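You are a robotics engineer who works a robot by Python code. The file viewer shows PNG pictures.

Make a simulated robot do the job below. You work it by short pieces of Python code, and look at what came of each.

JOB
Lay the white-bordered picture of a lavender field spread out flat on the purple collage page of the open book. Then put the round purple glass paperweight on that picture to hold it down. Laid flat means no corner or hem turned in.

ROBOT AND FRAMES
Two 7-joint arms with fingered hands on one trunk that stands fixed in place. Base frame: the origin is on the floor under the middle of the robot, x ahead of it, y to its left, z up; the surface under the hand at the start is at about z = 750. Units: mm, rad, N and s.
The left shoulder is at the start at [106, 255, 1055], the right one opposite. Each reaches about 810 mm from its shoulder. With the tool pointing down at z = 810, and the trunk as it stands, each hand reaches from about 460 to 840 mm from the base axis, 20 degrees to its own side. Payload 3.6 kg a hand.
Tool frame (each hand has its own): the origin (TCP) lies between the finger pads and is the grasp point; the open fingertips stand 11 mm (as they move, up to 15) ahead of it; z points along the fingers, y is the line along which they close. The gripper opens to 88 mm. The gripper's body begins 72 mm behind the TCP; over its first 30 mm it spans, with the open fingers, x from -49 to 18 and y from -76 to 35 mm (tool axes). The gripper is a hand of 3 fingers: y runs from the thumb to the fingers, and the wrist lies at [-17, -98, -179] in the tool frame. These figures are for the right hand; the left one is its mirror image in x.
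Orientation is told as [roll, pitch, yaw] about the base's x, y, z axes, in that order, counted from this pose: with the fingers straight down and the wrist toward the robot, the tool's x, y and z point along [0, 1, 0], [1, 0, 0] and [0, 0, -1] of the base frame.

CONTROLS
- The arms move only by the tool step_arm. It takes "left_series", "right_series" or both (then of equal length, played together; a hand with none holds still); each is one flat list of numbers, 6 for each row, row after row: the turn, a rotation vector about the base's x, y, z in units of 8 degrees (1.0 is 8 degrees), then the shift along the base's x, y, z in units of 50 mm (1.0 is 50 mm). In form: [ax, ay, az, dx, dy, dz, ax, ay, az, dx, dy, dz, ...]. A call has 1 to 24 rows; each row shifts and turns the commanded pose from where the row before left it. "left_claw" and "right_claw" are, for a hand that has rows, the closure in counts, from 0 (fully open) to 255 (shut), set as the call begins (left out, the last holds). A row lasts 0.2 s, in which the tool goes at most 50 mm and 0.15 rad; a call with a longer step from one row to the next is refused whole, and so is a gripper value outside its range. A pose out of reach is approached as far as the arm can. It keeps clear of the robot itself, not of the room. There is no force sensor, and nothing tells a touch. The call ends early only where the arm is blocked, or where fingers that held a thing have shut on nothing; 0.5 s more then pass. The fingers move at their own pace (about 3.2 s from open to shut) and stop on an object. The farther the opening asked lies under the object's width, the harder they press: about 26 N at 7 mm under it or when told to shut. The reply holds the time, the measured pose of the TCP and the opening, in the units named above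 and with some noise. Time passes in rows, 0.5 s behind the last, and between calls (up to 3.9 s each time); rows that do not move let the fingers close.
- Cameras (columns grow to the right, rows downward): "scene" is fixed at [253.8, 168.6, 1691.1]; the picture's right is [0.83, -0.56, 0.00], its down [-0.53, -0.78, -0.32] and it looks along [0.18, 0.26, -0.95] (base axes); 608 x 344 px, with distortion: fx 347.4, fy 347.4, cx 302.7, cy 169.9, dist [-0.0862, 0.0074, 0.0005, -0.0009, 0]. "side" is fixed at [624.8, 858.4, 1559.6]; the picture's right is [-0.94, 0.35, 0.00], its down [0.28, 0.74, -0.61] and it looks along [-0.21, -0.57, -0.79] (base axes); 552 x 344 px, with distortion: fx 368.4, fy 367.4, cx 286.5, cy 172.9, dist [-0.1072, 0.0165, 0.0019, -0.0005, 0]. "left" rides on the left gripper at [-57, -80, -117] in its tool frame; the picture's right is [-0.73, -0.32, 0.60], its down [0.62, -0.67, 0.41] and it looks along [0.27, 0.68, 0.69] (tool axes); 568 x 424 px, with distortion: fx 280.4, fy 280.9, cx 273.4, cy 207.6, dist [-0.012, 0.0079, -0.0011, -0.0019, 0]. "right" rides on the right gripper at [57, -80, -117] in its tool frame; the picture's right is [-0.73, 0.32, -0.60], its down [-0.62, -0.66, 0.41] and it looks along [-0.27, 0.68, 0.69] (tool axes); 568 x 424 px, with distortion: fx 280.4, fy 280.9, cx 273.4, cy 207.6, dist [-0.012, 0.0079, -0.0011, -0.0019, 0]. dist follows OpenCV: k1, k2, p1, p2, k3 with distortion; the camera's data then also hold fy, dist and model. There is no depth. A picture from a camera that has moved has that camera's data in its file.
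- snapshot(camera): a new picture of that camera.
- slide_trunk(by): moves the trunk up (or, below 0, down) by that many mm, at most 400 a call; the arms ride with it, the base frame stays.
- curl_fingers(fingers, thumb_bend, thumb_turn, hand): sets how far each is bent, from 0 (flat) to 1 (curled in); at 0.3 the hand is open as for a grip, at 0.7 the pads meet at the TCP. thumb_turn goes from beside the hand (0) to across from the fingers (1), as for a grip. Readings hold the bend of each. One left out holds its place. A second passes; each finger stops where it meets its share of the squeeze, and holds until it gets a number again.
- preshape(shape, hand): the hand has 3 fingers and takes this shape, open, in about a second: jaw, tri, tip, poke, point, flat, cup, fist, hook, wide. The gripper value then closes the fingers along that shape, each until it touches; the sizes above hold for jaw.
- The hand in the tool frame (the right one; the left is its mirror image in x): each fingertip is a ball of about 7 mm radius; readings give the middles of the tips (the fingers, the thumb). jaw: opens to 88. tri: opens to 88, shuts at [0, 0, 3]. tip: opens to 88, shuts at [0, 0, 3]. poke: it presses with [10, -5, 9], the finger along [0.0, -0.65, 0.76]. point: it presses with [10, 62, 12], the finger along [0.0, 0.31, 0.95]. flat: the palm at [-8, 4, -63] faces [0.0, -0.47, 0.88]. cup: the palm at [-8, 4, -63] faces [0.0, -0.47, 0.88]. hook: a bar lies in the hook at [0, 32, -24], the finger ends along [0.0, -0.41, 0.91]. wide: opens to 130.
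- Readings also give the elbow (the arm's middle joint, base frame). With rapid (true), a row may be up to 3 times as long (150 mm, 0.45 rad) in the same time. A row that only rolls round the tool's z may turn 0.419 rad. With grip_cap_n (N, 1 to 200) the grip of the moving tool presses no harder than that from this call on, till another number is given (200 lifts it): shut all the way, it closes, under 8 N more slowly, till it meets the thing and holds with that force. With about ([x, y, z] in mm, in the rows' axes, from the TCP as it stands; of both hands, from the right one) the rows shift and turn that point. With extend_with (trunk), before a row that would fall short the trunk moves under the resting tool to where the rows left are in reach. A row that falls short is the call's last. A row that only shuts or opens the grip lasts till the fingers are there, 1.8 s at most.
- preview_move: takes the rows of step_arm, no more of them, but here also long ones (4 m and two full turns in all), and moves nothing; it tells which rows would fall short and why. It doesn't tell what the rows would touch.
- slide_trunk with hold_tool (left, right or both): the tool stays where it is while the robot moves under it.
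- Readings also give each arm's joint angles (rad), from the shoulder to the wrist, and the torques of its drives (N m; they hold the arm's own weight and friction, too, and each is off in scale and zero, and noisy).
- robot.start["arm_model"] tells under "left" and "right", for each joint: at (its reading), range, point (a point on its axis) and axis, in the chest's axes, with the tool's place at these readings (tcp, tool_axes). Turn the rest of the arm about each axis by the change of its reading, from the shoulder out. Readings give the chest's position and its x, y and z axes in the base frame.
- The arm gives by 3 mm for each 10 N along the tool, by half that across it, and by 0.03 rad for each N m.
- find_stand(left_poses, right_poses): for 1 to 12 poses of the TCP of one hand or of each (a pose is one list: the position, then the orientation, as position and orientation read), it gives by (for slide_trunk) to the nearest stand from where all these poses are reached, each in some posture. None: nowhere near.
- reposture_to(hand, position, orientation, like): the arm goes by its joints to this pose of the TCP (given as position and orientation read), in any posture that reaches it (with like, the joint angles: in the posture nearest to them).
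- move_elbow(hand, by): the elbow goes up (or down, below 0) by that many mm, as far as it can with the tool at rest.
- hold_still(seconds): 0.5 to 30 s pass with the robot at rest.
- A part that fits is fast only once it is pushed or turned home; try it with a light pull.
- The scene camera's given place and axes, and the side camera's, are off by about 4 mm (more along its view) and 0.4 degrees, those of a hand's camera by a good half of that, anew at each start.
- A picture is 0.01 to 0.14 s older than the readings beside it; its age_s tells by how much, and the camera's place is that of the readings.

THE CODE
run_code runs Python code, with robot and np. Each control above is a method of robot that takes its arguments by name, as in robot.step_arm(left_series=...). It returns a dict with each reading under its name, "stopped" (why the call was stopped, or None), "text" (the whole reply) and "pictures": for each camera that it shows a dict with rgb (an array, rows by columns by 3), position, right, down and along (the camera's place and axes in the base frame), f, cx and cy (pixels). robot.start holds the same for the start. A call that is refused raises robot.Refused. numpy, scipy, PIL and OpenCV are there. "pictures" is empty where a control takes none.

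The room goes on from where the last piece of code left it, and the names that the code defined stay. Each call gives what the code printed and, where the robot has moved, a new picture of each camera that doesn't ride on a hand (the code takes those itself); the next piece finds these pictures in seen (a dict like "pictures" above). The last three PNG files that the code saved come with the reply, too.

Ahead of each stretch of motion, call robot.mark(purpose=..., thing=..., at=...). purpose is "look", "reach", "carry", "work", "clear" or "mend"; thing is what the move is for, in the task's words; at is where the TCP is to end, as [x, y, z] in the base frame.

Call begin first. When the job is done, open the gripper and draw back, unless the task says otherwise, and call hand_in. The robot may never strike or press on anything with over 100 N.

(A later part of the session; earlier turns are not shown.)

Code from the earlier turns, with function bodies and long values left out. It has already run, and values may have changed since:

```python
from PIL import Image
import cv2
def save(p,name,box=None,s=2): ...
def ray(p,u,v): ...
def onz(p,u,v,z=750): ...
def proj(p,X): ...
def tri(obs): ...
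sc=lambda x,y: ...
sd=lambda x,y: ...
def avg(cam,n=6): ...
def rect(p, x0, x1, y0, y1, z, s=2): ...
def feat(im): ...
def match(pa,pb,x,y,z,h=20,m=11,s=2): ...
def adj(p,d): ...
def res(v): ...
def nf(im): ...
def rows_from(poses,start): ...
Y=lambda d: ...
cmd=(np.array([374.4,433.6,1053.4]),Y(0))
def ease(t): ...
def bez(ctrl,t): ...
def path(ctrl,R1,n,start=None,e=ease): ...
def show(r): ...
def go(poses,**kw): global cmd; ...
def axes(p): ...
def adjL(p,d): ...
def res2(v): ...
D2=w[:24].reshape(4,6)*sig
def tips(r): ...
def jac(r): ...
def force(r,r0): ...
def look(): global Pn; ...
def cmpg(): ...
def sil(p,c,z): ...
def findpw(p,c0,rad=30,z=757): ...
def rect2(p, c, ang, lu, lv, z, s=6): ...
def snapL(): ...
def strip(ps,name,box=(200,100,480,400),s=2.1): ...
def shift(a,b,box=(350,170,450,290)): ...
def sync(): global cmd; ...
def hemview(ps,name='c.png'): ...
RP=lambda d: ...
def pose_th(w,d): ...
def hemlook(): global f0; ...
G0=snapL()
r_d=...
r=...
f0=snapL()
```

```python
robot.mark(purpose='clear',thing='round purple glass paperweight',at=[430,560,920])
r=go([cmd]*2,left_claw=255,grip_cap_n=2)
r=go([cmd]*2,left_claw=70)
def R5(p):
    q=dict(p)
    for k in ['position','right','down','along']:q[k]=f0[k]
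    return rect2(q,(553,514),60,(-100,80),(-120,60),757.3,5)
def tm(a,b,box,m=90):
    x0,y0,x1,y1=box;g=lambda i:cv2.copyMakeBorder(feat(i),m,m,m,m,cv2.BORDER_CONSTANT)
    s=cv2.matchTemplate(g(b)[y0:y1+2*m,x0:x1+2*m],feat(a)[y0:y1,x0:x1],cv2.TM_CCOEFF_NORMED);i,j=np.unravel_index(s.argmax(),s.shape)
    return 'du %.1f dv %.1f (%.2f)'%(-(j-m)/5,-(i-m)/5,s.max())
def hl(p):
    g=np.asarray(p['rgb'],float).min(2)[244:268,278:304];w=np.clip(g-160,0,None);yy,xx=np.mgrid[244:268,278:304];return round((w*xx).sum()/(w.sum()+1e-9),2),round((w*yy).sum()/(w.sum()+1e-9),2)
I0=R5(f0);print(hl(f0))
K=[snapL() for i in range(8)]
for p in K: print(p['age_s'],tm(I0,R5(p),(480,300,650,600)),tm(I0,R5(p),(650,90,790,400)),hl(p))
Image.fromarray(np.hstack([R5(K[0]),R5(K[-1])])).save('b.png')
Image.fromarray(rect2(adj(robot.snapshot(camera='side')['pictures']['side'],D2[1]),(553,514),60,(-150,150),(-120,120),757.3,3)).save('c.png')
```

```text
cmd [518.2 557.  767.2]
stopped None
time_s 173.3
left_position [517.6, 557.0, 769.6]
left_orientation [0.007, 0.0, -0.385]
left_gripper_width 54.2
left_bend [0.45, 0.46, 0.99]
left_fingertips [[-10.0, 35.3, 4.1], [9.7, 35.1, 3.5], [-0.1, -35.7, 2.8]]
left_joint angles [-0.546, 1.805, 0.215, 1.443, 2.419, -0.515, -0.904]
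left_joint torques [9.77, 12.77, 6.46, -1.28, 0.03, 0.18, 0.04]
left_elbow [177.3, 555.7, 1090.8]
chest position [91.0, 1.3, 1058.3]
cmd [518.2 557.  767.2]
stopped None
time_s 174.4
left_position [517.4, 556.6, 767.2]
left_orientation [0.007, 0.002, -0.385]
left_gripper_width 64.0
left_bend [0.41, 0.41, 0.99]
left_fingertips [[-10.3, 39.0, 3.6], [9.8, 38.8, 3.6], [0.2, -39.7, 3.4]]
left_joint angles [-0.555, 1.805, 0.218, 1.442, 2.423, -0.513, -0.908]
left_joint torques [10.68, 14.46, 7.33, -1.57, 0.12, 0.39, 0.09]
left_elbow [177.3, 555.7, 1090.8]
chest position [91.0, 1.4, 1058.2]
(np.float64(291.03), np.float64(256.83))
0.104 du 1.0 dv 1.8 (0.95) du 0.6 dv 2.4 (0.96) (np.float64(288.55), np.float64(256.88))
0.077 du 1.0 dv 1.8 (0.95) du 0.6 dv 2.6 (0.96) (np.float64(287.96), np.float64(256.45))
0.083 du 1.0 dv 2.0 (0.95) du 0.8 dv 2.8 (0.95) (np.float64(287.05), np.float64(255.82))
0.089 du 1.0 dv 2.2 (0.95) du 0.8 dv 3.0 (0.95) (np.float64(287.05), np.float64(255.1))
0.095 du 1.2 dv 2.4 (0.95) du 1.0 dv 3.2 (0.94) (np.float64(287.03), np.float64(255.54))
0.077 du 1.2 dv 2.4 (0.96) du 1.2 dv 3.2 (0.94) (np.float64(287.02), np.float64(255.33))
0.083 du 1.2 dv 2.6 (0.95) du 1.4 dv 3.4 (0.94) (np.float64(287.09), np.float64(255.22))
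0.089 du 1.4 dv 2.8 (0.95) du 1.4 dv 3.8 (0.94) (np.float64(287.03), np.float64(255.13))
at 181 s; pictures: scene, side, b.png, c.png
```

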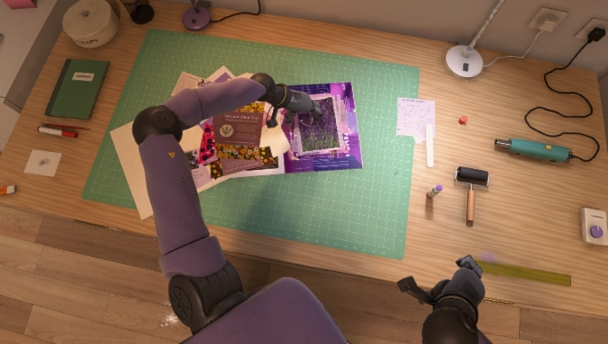

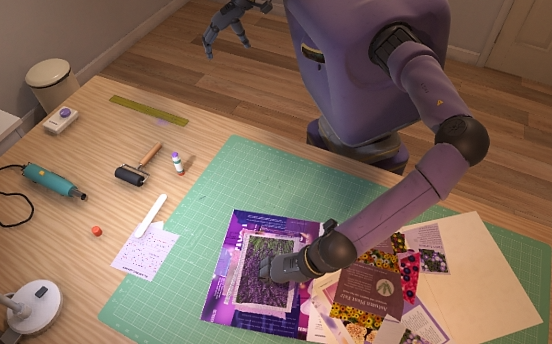

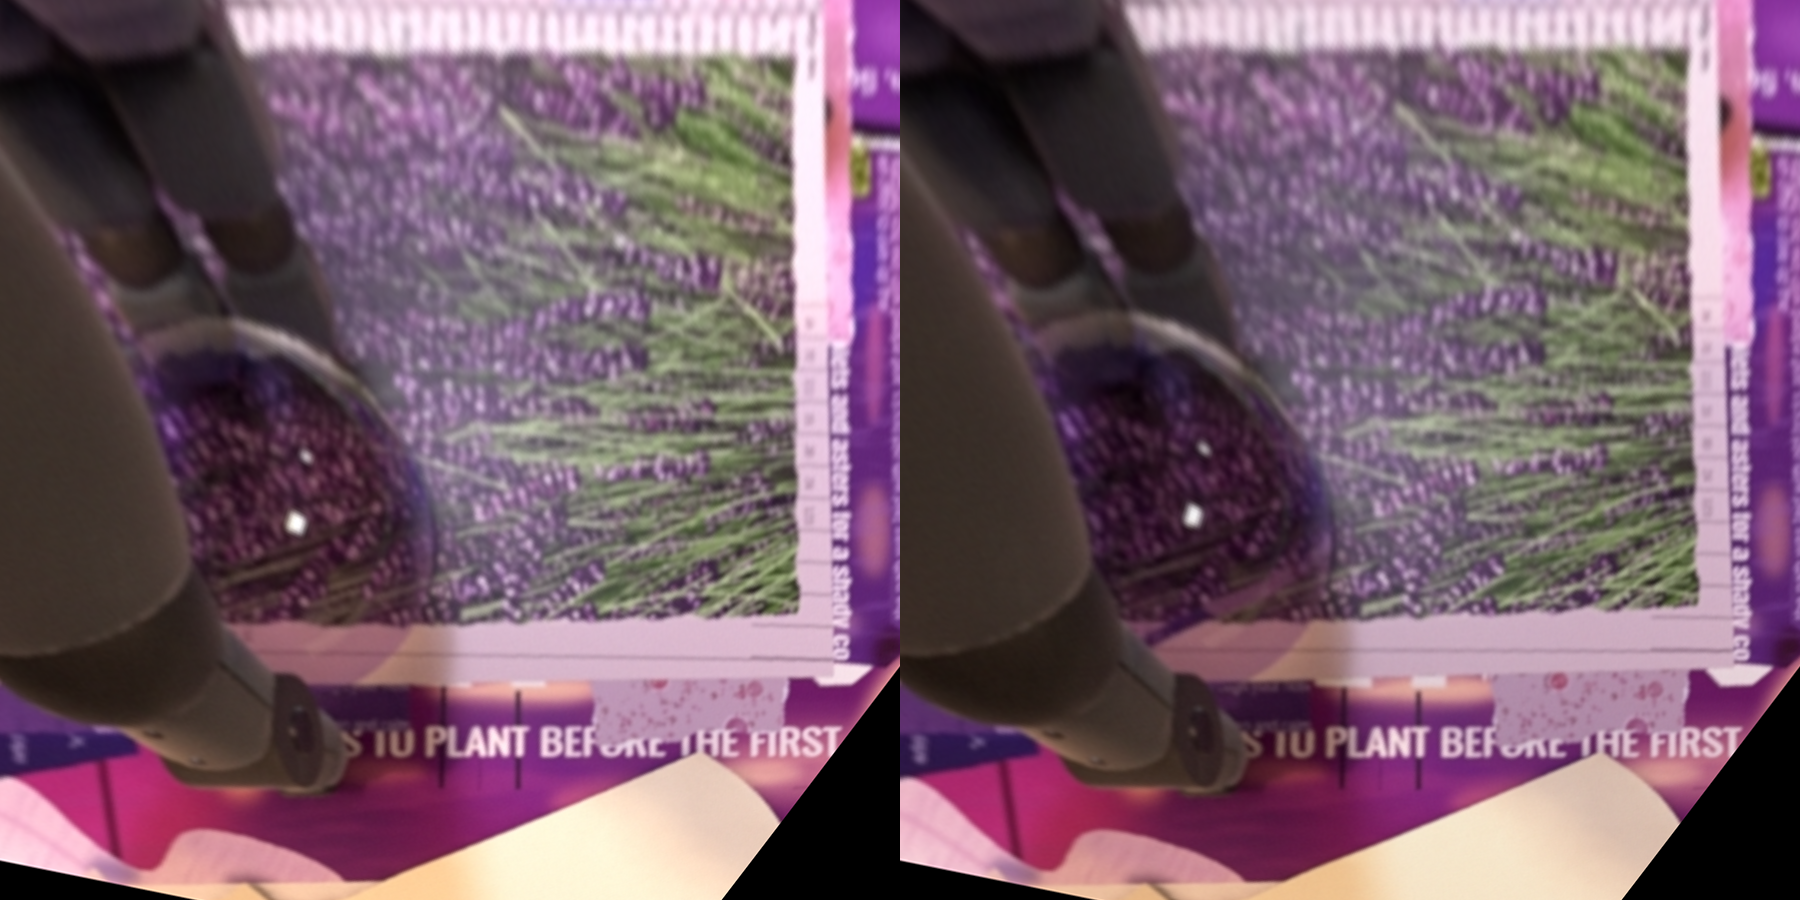

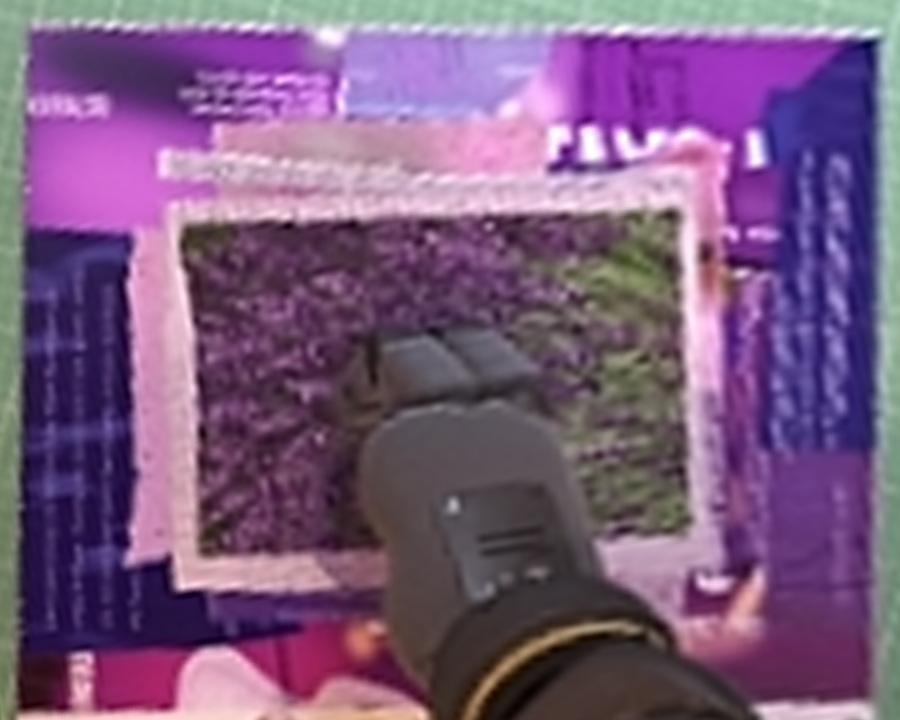

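```python
K2=[snapL() for i in range(10)]
S2=adj(robot.snapshot(camera='side')['pictures']['side'],D2[1])
for p in K2: print(p['age_s'],tm(I0,R5(p),(480,300,650,600)),tm(I0,R5(p),(650,90,790,400)),hl(p))
Image.fromarray(np.hstack([R5(K2[0]),R5(K2[-1])])).save('b.png')
Image.fromarray(rect2(S2,(553,514),60,(-150,150),(-120,120),757.3,3)).save('c.png')
```

```text
0.104 du 3.6 dv 8.4 (0.56) du 5.8 dv 10.6 (0.71) (np.float64(285.85), np.float64(256.7))
0.096 du 3.8 dv 8.8 (0.54) du 6.0 dv 11.0 (0.70) (np.float64(285.91), np.float64(256.78))
0.102 du 3.8 dv 8.8 (0.53) du 6.0 dv 11.2 (0.69) (np.float64(285.95), np.float64(256.8))
0.075 du 3.8 dv 9.0 (0.53) du 6.2 dv 11.2 (0.69) (np.float64(285.8), np.float64(256.81))
0.091 du 4.0 dv 9.4 (0.51) du 6.2 dv 11.6 (0.67) (np.float64(286.01), np.float64(257.12))
0.097 du 3.8 dv 9.4 (0.51) du 6.4 dv 11.8 (0.66) (np.float64(285.65), np.float64(256.95))
0.103 du 4.0 dv 9.6 (0.50) du 6.6 dv 12.0 (0.66) (np.float64(285.69), np.float64(257.19))
0.099 du 3.8 dv 9.6 (0.49) du 6.6 dv 12.0 (0.64) (np.float64(285.59), np.float64(256.87))
0.095 du 3.8 dv 9.4 (0.49) du 6.6 dv 11.8 (0.65) (np.float64(285.49), np.float64(256.96))
0.091 du 3.8 dv 9.6 (0.48) du 6.6 dv 12.2 (0.65) (np.float64(285.6), np.float64(257.21))
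at 187 s; pictures: b.png, c.png
```

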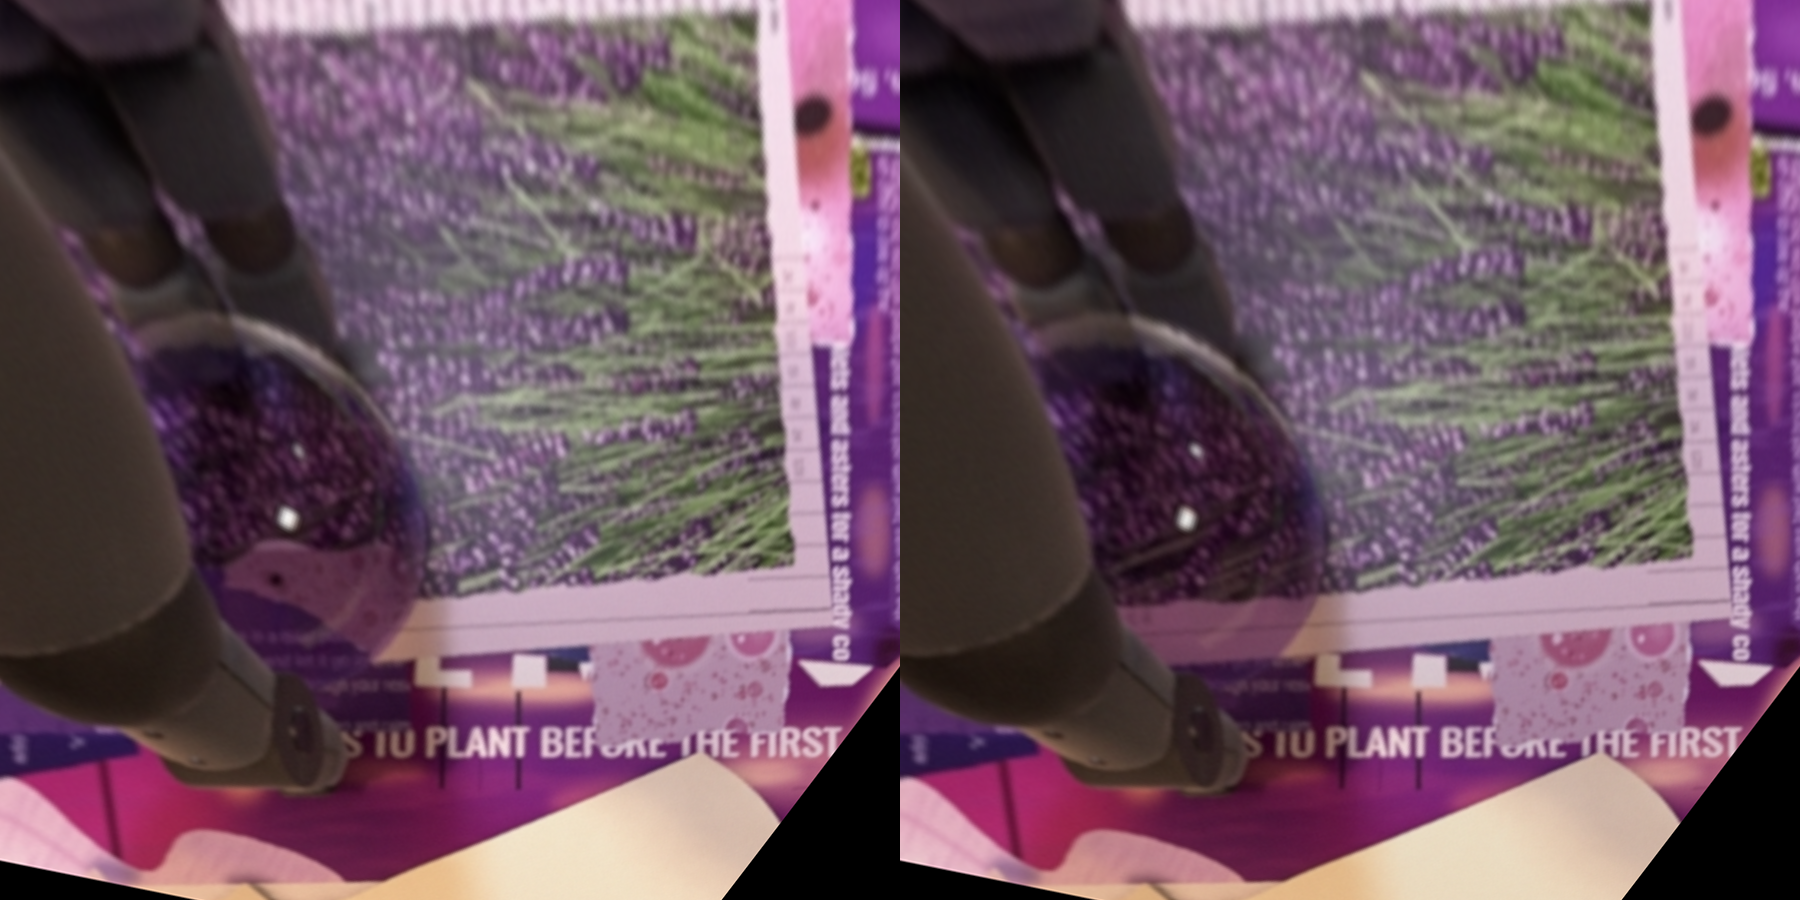

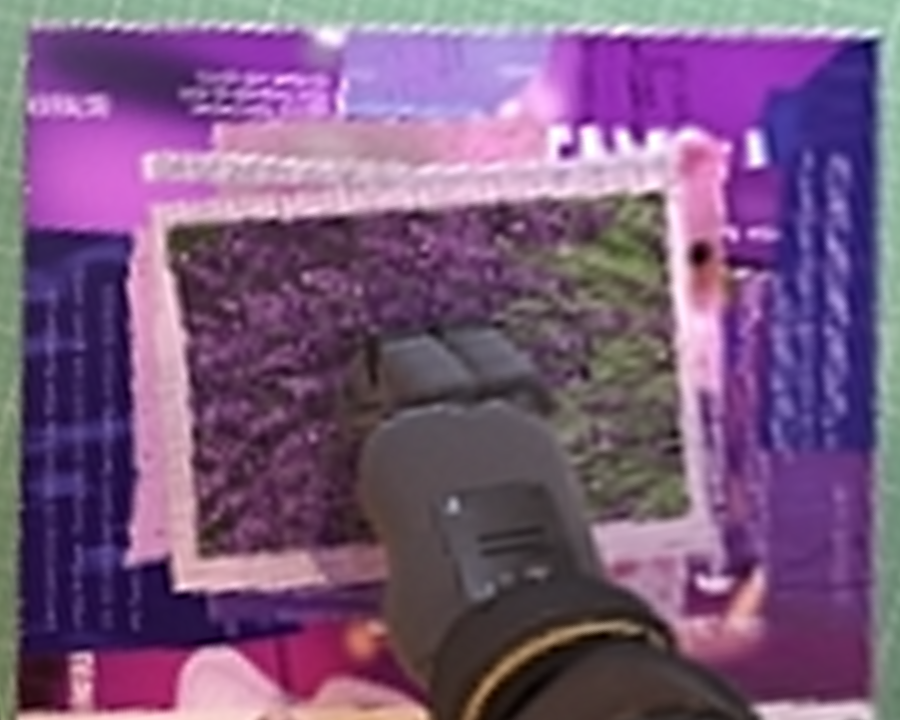

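```python
c0=cmd[0].copy();s=(c0+[0,0,9],cmd[1])
ps=[(c0+[0,0,3],cmd[1]),s]+path([(518.2,557,860),(500,565,895),(415,590,925)],cmd[1],10,start=s,e=lambda t:0.25*t*(2-t)+0.75*ease(t))
r=go(ps,left_claw=0)
def snapS(): return adj(robot.snapshot(camera='side')['pictures']['side'],D2[1])
E=[(snapL(),snapS())]
rr=robot.hold_still(seconds=3);print(rr['time_s'])
E.append((snapL(),snapS()))
pv=lambda p:rect2(p,(553,514),60,(-150,150),(-120,120),757.3,3)
Image.fromarray(np.vstack([np.hstack([pv(e[k]) for e in E]) for k in (0,1)])).save('b.png')
```

```text
cmd [415. 590. 925.]
stopped None
time_s 195.0
left_position [415.2, 591.2, 925.6]
left_orientation [0.007, 0.002, -0.385]
left_gripper_width 82.7
left_bend [0.3, 0.34, 0.98]
left_fingertips [[-9.8, 51.1, 4.3], [9.7, 50.7, 4.2], [0.5, -50.7, 1.0]]
left_joint angles [0.735, 2.046, -0.817, 1.665, 2.478, -0.822, -0.908]
left_joint torques [3.96, 16.47, 7.96, -2.72, 0.14, 0.47, 0.07]
left_elbow [63.2, 543.0, 1174.0]
chest position [89.3, 2.5, 1058.7]
198.6
at 199 s; pictures: scene, side, b.png
```

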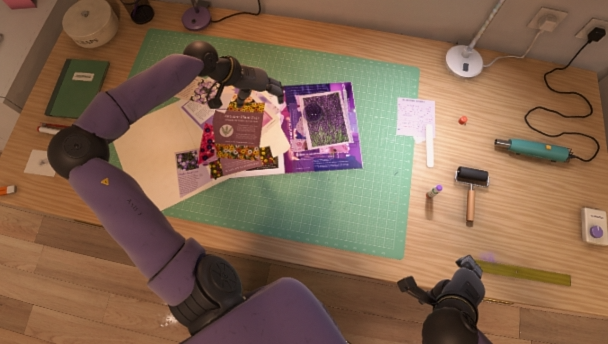

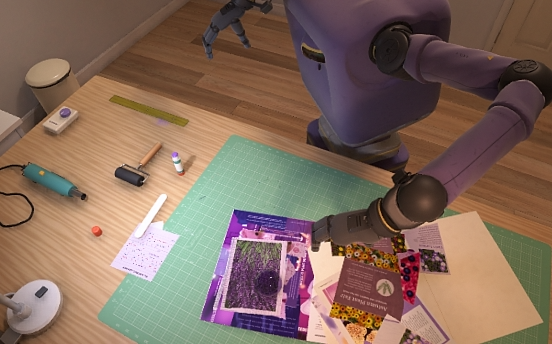

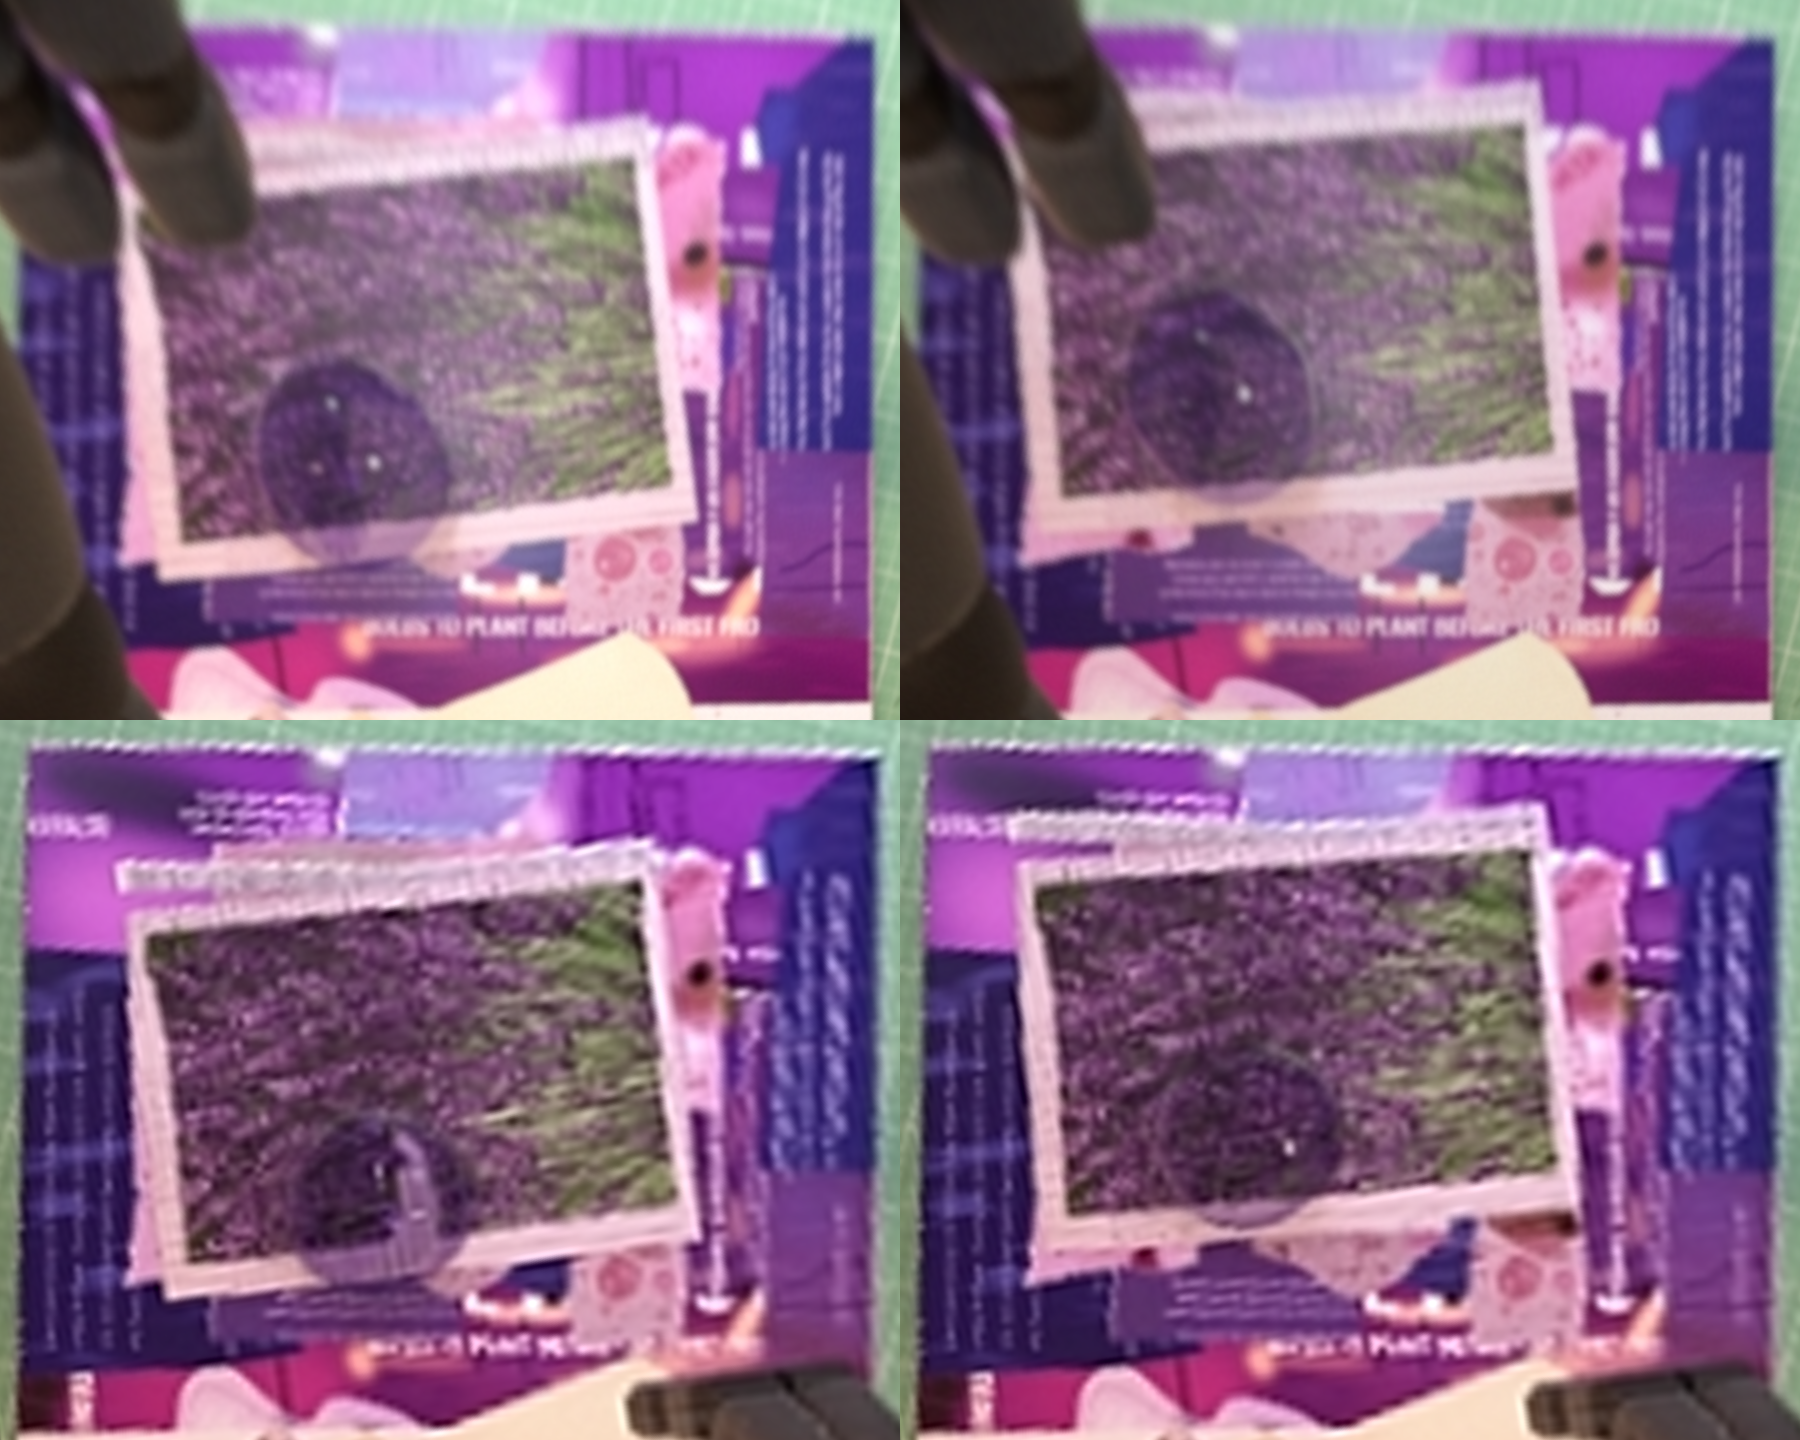

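```python
robot.mark(purpose='mend',thing='round purple glass paperweight',at=[592,552,768])
r=go(path([(520,566,915),(592,552,865),(592,552,812)],Y(-15),10),left_claw=0)
Lh=snapL()
c,s_,im=findpw(Lh,(588,552),rad=24);print(c,s_)
if s_>0.33:
    g=c+[1.5,-1.5]+[6,-1]
    r=go(path([(g[0],g[1],800),(g[0],g[1],768.0)],cmd[1],5));r_e=r
    Lh2=snapL()
    r=go([cmd]*8,left_claw=255,grip_cap_n=200);print(force(r,r_e),tips(r))
Image.fromarray(im).save('c.png')
f0=snapL();save(f0,'a.png',None,2)
def snapC(): return adj(robot.snapshot(camera='scene')['pictures']['scene'],D2[0])
pv=lambda p:rect2(p,(553,514),60,(-150,170),(-120,170),757.3,2.6)
Image.fromarray(np.hstack([pv(snapC()),pv(snapS())])).save('b.png')
```

```text
cmd [592. 552. 812.]
stopped None
time_s 203.0
left_position [591.4, 551.6, 814.6]
left_orientation [0.001, 0.0, -0.257]
left_gripper_width 82.7
left_bend [0.3, 0.34, 0.98]
left_fingertips [[-9.8, 51.1, 4.3], [9.7, 50.7, 4.2], [0.5, -50.7, 1.0]]
left_joint angles [-0.77, 2.004, 0.452, 1.248, 2.461, -0.55, -0.702]
left_joint torques [15.05, 9.64, 6.63, -2.4, 0.01, 0.54, 0.09]
left_elbow [238.8, 529.0, 1107.9]
chest position [91.4, 2.1, 1058.3]
[584. 561.] 0.48763874
cmd [591.5 558.5 768. ]
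stopped None
time_s 205.0
left_position [591.2, 558.0, 767.9]
left_orientation [0.001, 0.0, -0.257]
left_gripper_width 82.7
left_bend [0.3, 0.34, 0.98]
left_fingertips [[-9.8, 51.1, 4.3], [9.7, 50.7, 4.2], [0.5, -50.7, 1.0]]
left_joint angles [-0.976, 2.0, 0.574, 1.18, 2.543, -0.501, -0.819]
left_joint torques [15.02, 6.7, 6.17, -2.22, 0.06, 0.48, 0.08]
left_elbow [250.8, 532.0, 1086.8]
chest position [91.4, 2.1, 1058.3]
cmd [591.5 558.5 768. ]
stopped None
time_s 209.5
left_position [590.7, 557.6, 767.5]
left_orientation [0.001, 0.0, -0.257]
left_gripper_width 52.4
left_bend [0.33, 0.6, 1.0]
left_fingertips [[-9.5, 47.4, 3.8], [10.0, 47.9, 3.8], [-0.4, -20.0, 1.1]]
left_joint angles [-0.974, 1.998, 0.572, 1.183, 2.541, -0.499, -0.817]
left_joint torques [14.32, 7.18, 6.53, -2.29, 0.11, 0.39, 0.06]
left_elbow [247.6, 534.3, 1082.8]
chest position [91.4, 2.2, 1058.3]
[-0.1  0.4  0.1] [[634.1 536.4 763.7]
 [639.6 555.1 763.7]
 [571.3 562.3 766.4]]
at 210 s; pictures: scene, side, c.png, a.png, b.png
```

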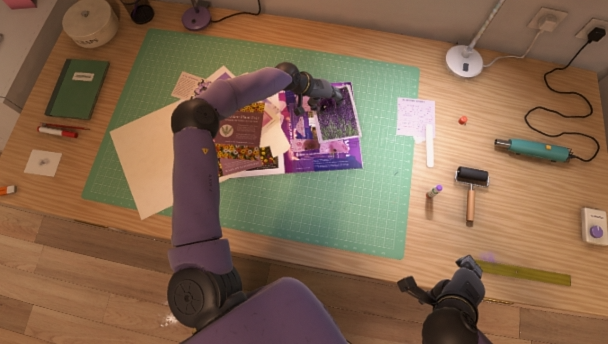

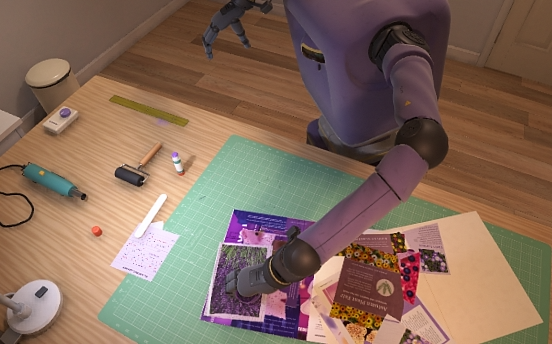

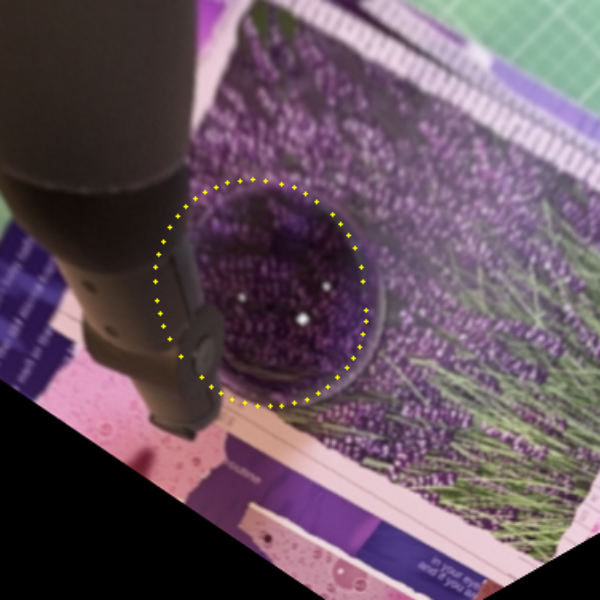

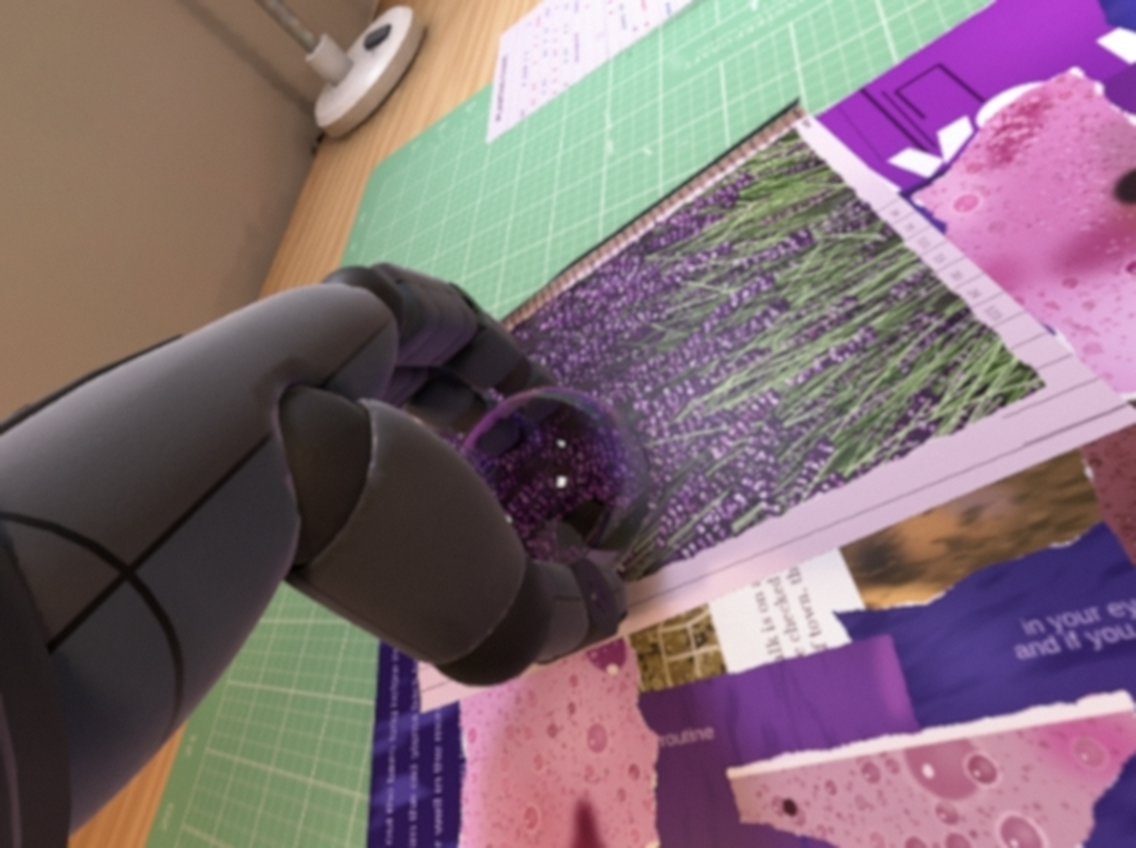

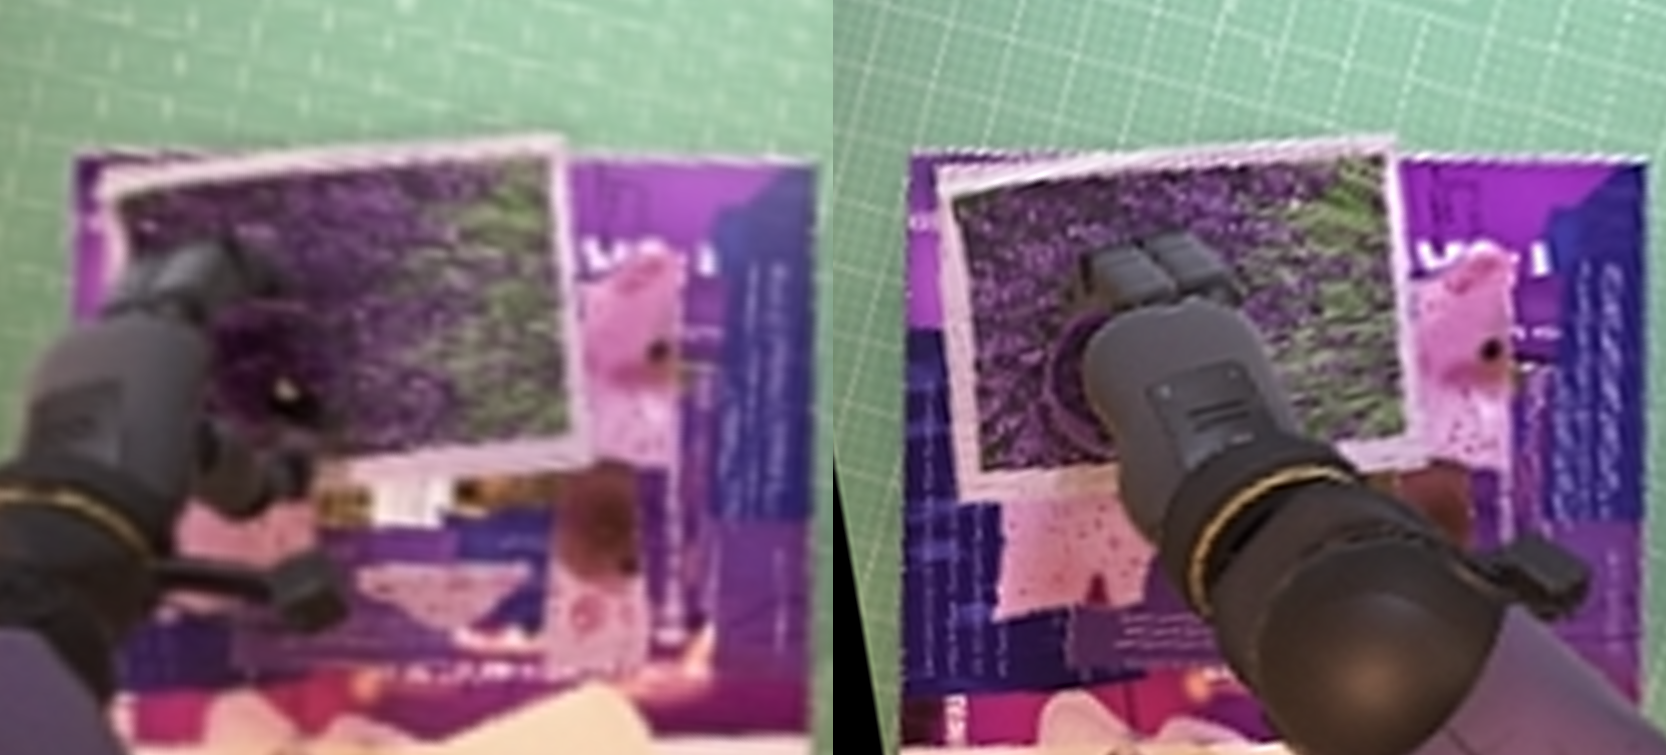

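```python
G0=f0
robot.mark(purpose='mend',thing='round purple glass paperweight',at=[509,312,765])
r=go(path([cmd[0]+[0,0,16]],cmd[1],4))
f1=snapL();strip([G0,f1],'c.png',(200,130,420,400),3)
sp=r['left_fingertips'][0][1]-r['left_fingertips'][2][1];print('span',sp)
if sp>65:
    ps=path([(585,540,800),(509,312,800),(509,312,785),(509,312,767)],Y(-26),13)
    t=robot.preview_move(left_series=rows_from(ps,cmd))['text'];print(t)
    if 'every row' in t:
        r=go(ps);r_d=r
        for dz in [-2.3,-1.0,-0.8]:
            r=go([(cmd[0]+[0,0,dz],cmd[1])]);F=force(r,r_d);print('F',F)
            if F[2]>2.5:break
f0=snapL();save(f0,'a.png',None,2)
Image.fromarray(np.hstack([pv(adj(avg('scene',4),D2[0])),pv(adj(avg('side',4),D2[1]))])).save('b.png')
```

```text
cmd [591.5 558.5 784. ]
stopped None
time_s 210.6
left_position [591.9, 558.3, 783.2]
left_orientation [0.001, 0.0, -0.257]
left_gripper_width 52.4
left_bend [0.33, 0.61, 1.0]
left_fingertips [[-9.5, 47.4, 3.8], [10.0, 47.9, 3.8], [0.2, -21.0, 1.8]]
left_joint angles [-0.909, 1.997, 0.539, 1.199, 2.506, -0.52, -0.775]
left_joint torques [15.03, 9.21, 7.59, -3.13, 0.18, 0.52, 0.07]
left_elbow [244.4, 530.6, 1092.4]
chest position [91.5, 2.2, 1058.3]
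span 68.4
every row is in reach
left fingertips at the last pose, as now bent (base frame): [[548.0, 282.0, 763.0], [557.0, 300.0, 763.0], [490.0, 321.0, 765.0]]
cmd [509. 312. 767.]
stopped None
time_s 214.1
left_position [508.7, 312.6, 767.6]
left_orientation [0.0, 0.006, -0.453]
left_gripper_width 52.4
left_bend [0.33, 0.61, 1.0]
left_fingertips [[-9.5, 47.4, 3.8], [10.0, 47.9, 3.8], [0.2, -21.0, 1.8]]
left_joint angles [-0.59, 2.543, -0.016, 2.082, 2.578, 0.271, -0.426]
left_joint torques [16.32, 6.05, 4.36, -2.15, -0.15, 0.67, 0.07]
left_elbow [313.4, 433.1, 1208.7]
chest position [90.1, 0.5, 1059.0]
cmd [509.  312.  764.7]
stopped None
time_s 215.0
left_position [508.5, 312.3, 764.9]
left_orientation [0.0, 0.006, -0.453]
left_gripper_width 52.4
left_bend [0.33, 0.61, 1.0]
left_fingertips [[-9.5, 47.4, 3.8], [10.0, 47.9, 3.8], [0.2, -21.0, 1.8]]
left_joint angles [-0.599, 2.543, -0.012, 2.079, 2.578, 0.274, -0.426]
left_joint torques [16.61, 6.65, 4.21, -1.85, -0.11, 0.74, 0.06]
left_elbow [313.9, 432.2, 1207.8]
chest position [90.1, 0.4, 1059.0]
F [ 0.6 -0.  -1.2]
cmd [509.  312.  763.7]
stopped None
time_s 215.4
left_position [508.9, 312.3, 764.7]
left_orientation [0.0, 0.006, -0.453]
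left_gripper_width 52.4
left_bend [0.33, 0.61, 1.0]
left_fingertips [[-9.5, 47.4, 3.8], [10.0, 47.9, 3.8], [0.2, -21.0, 1.8]]
left_joint angles [-0.6, 2.543, -0.01, 2.077, 2.576, 0.274, -0.426]
left_joint torques [15.51, 6.74, 4.5, -2.22, -0.14, 0.67, 0.12]
left_elbow [313.9, 432.2, 1207.8]
chest position [90.1, 0.4, 1059.1]
F [-1.6  1.2  3.2]
at 215 s; pictures: scene, side, c.png, a.png, b.png
```

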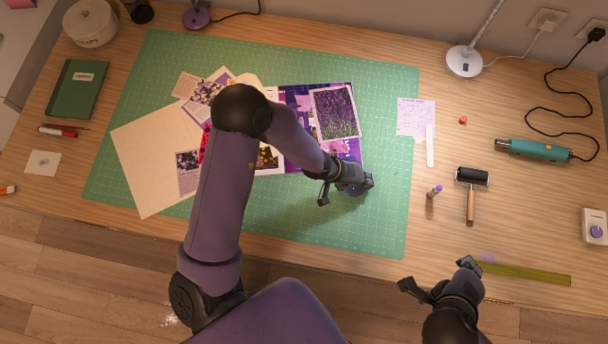

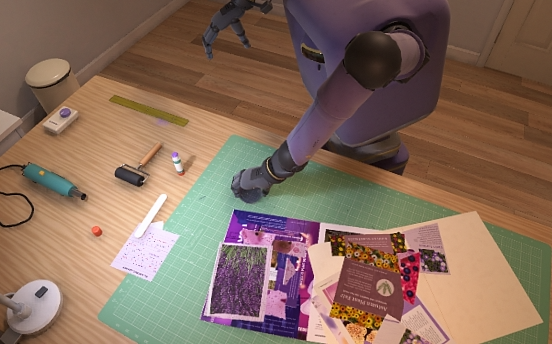

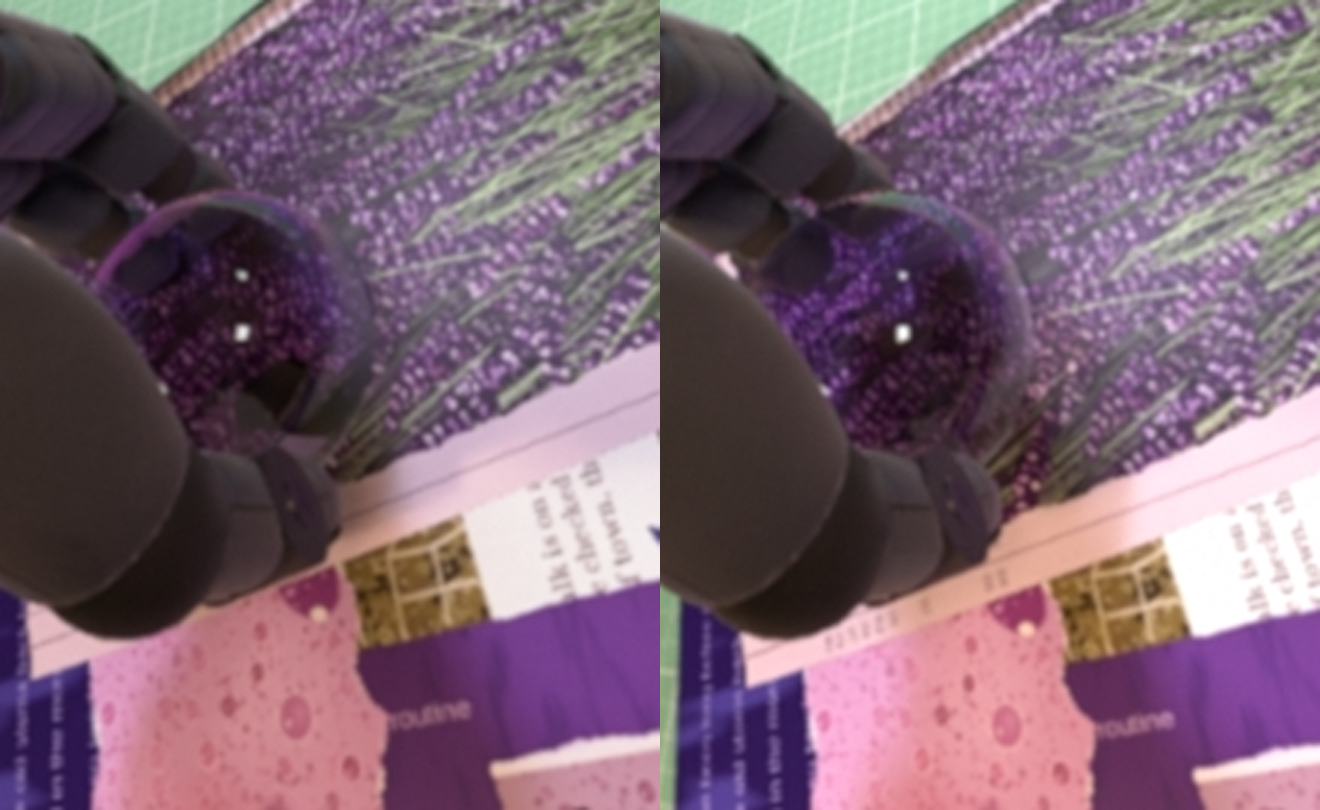

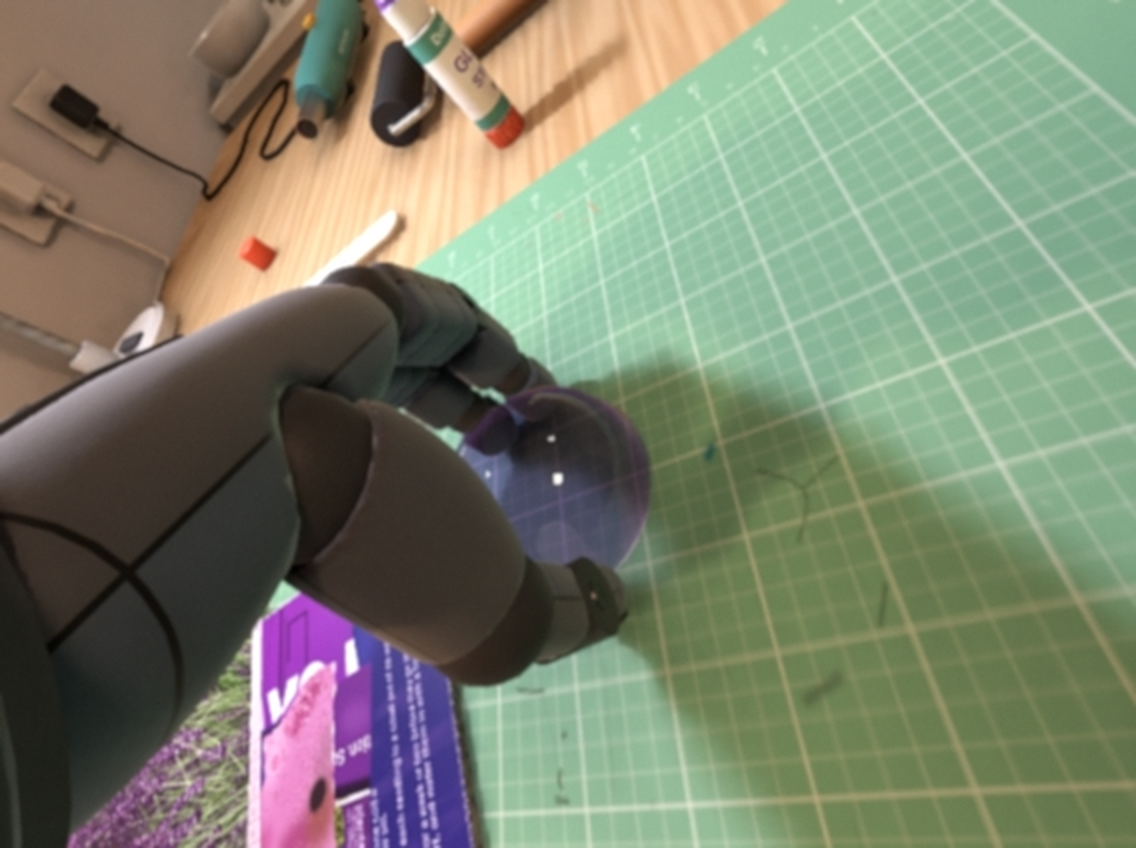

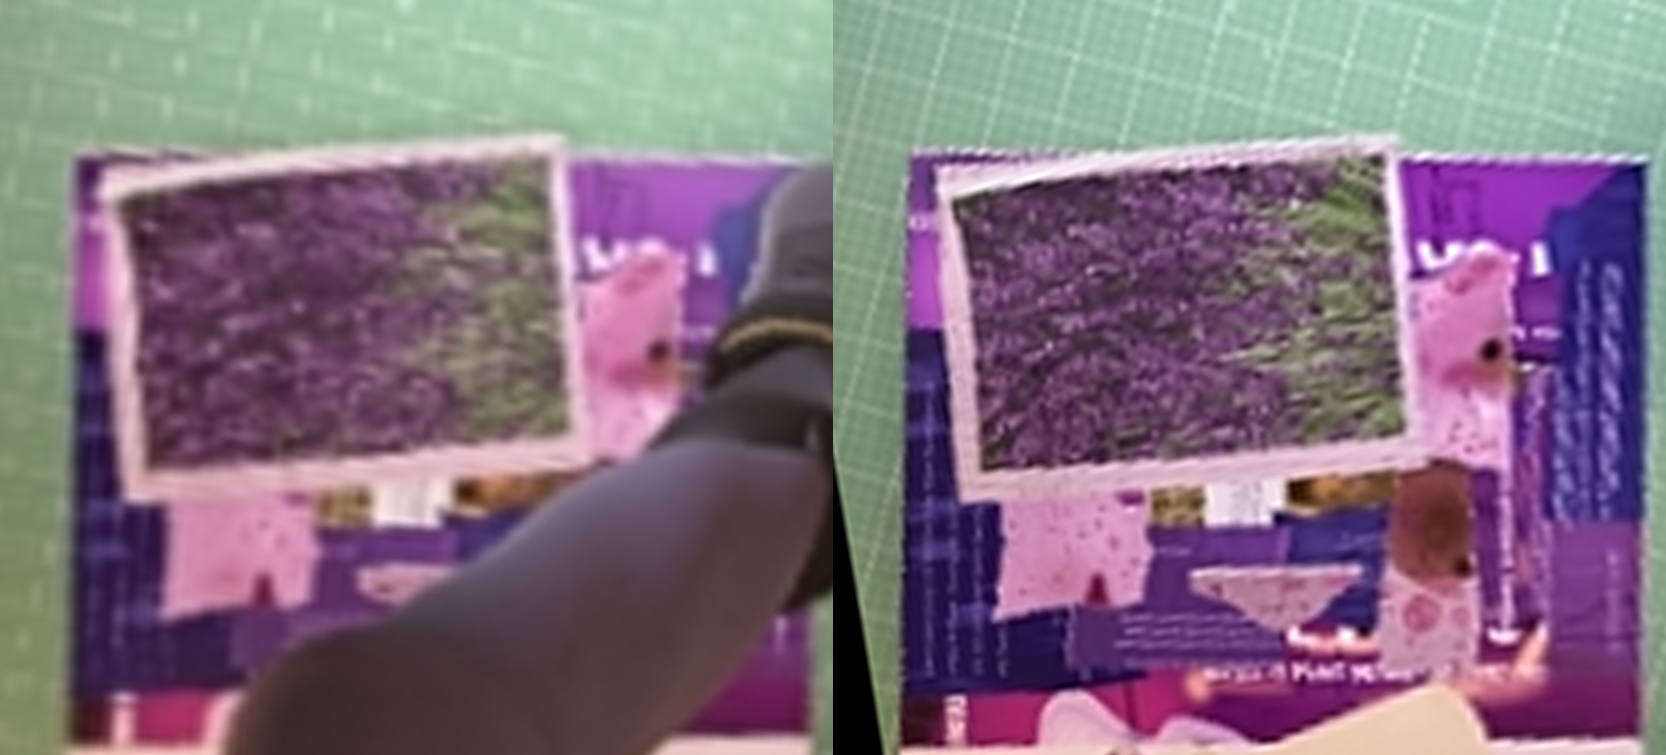

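```python
print(cmd)
look()
```

```text
(array([509. , 312. , 763.7]), Rotation.from_matrix(array([[ 0.9,  0.4, -0. ],
                            [-0.4,  0.9,  0. ],
                            [ 0. , -0. ,  1. ]])))
at 215 s; pictures: a.png, b.png
```

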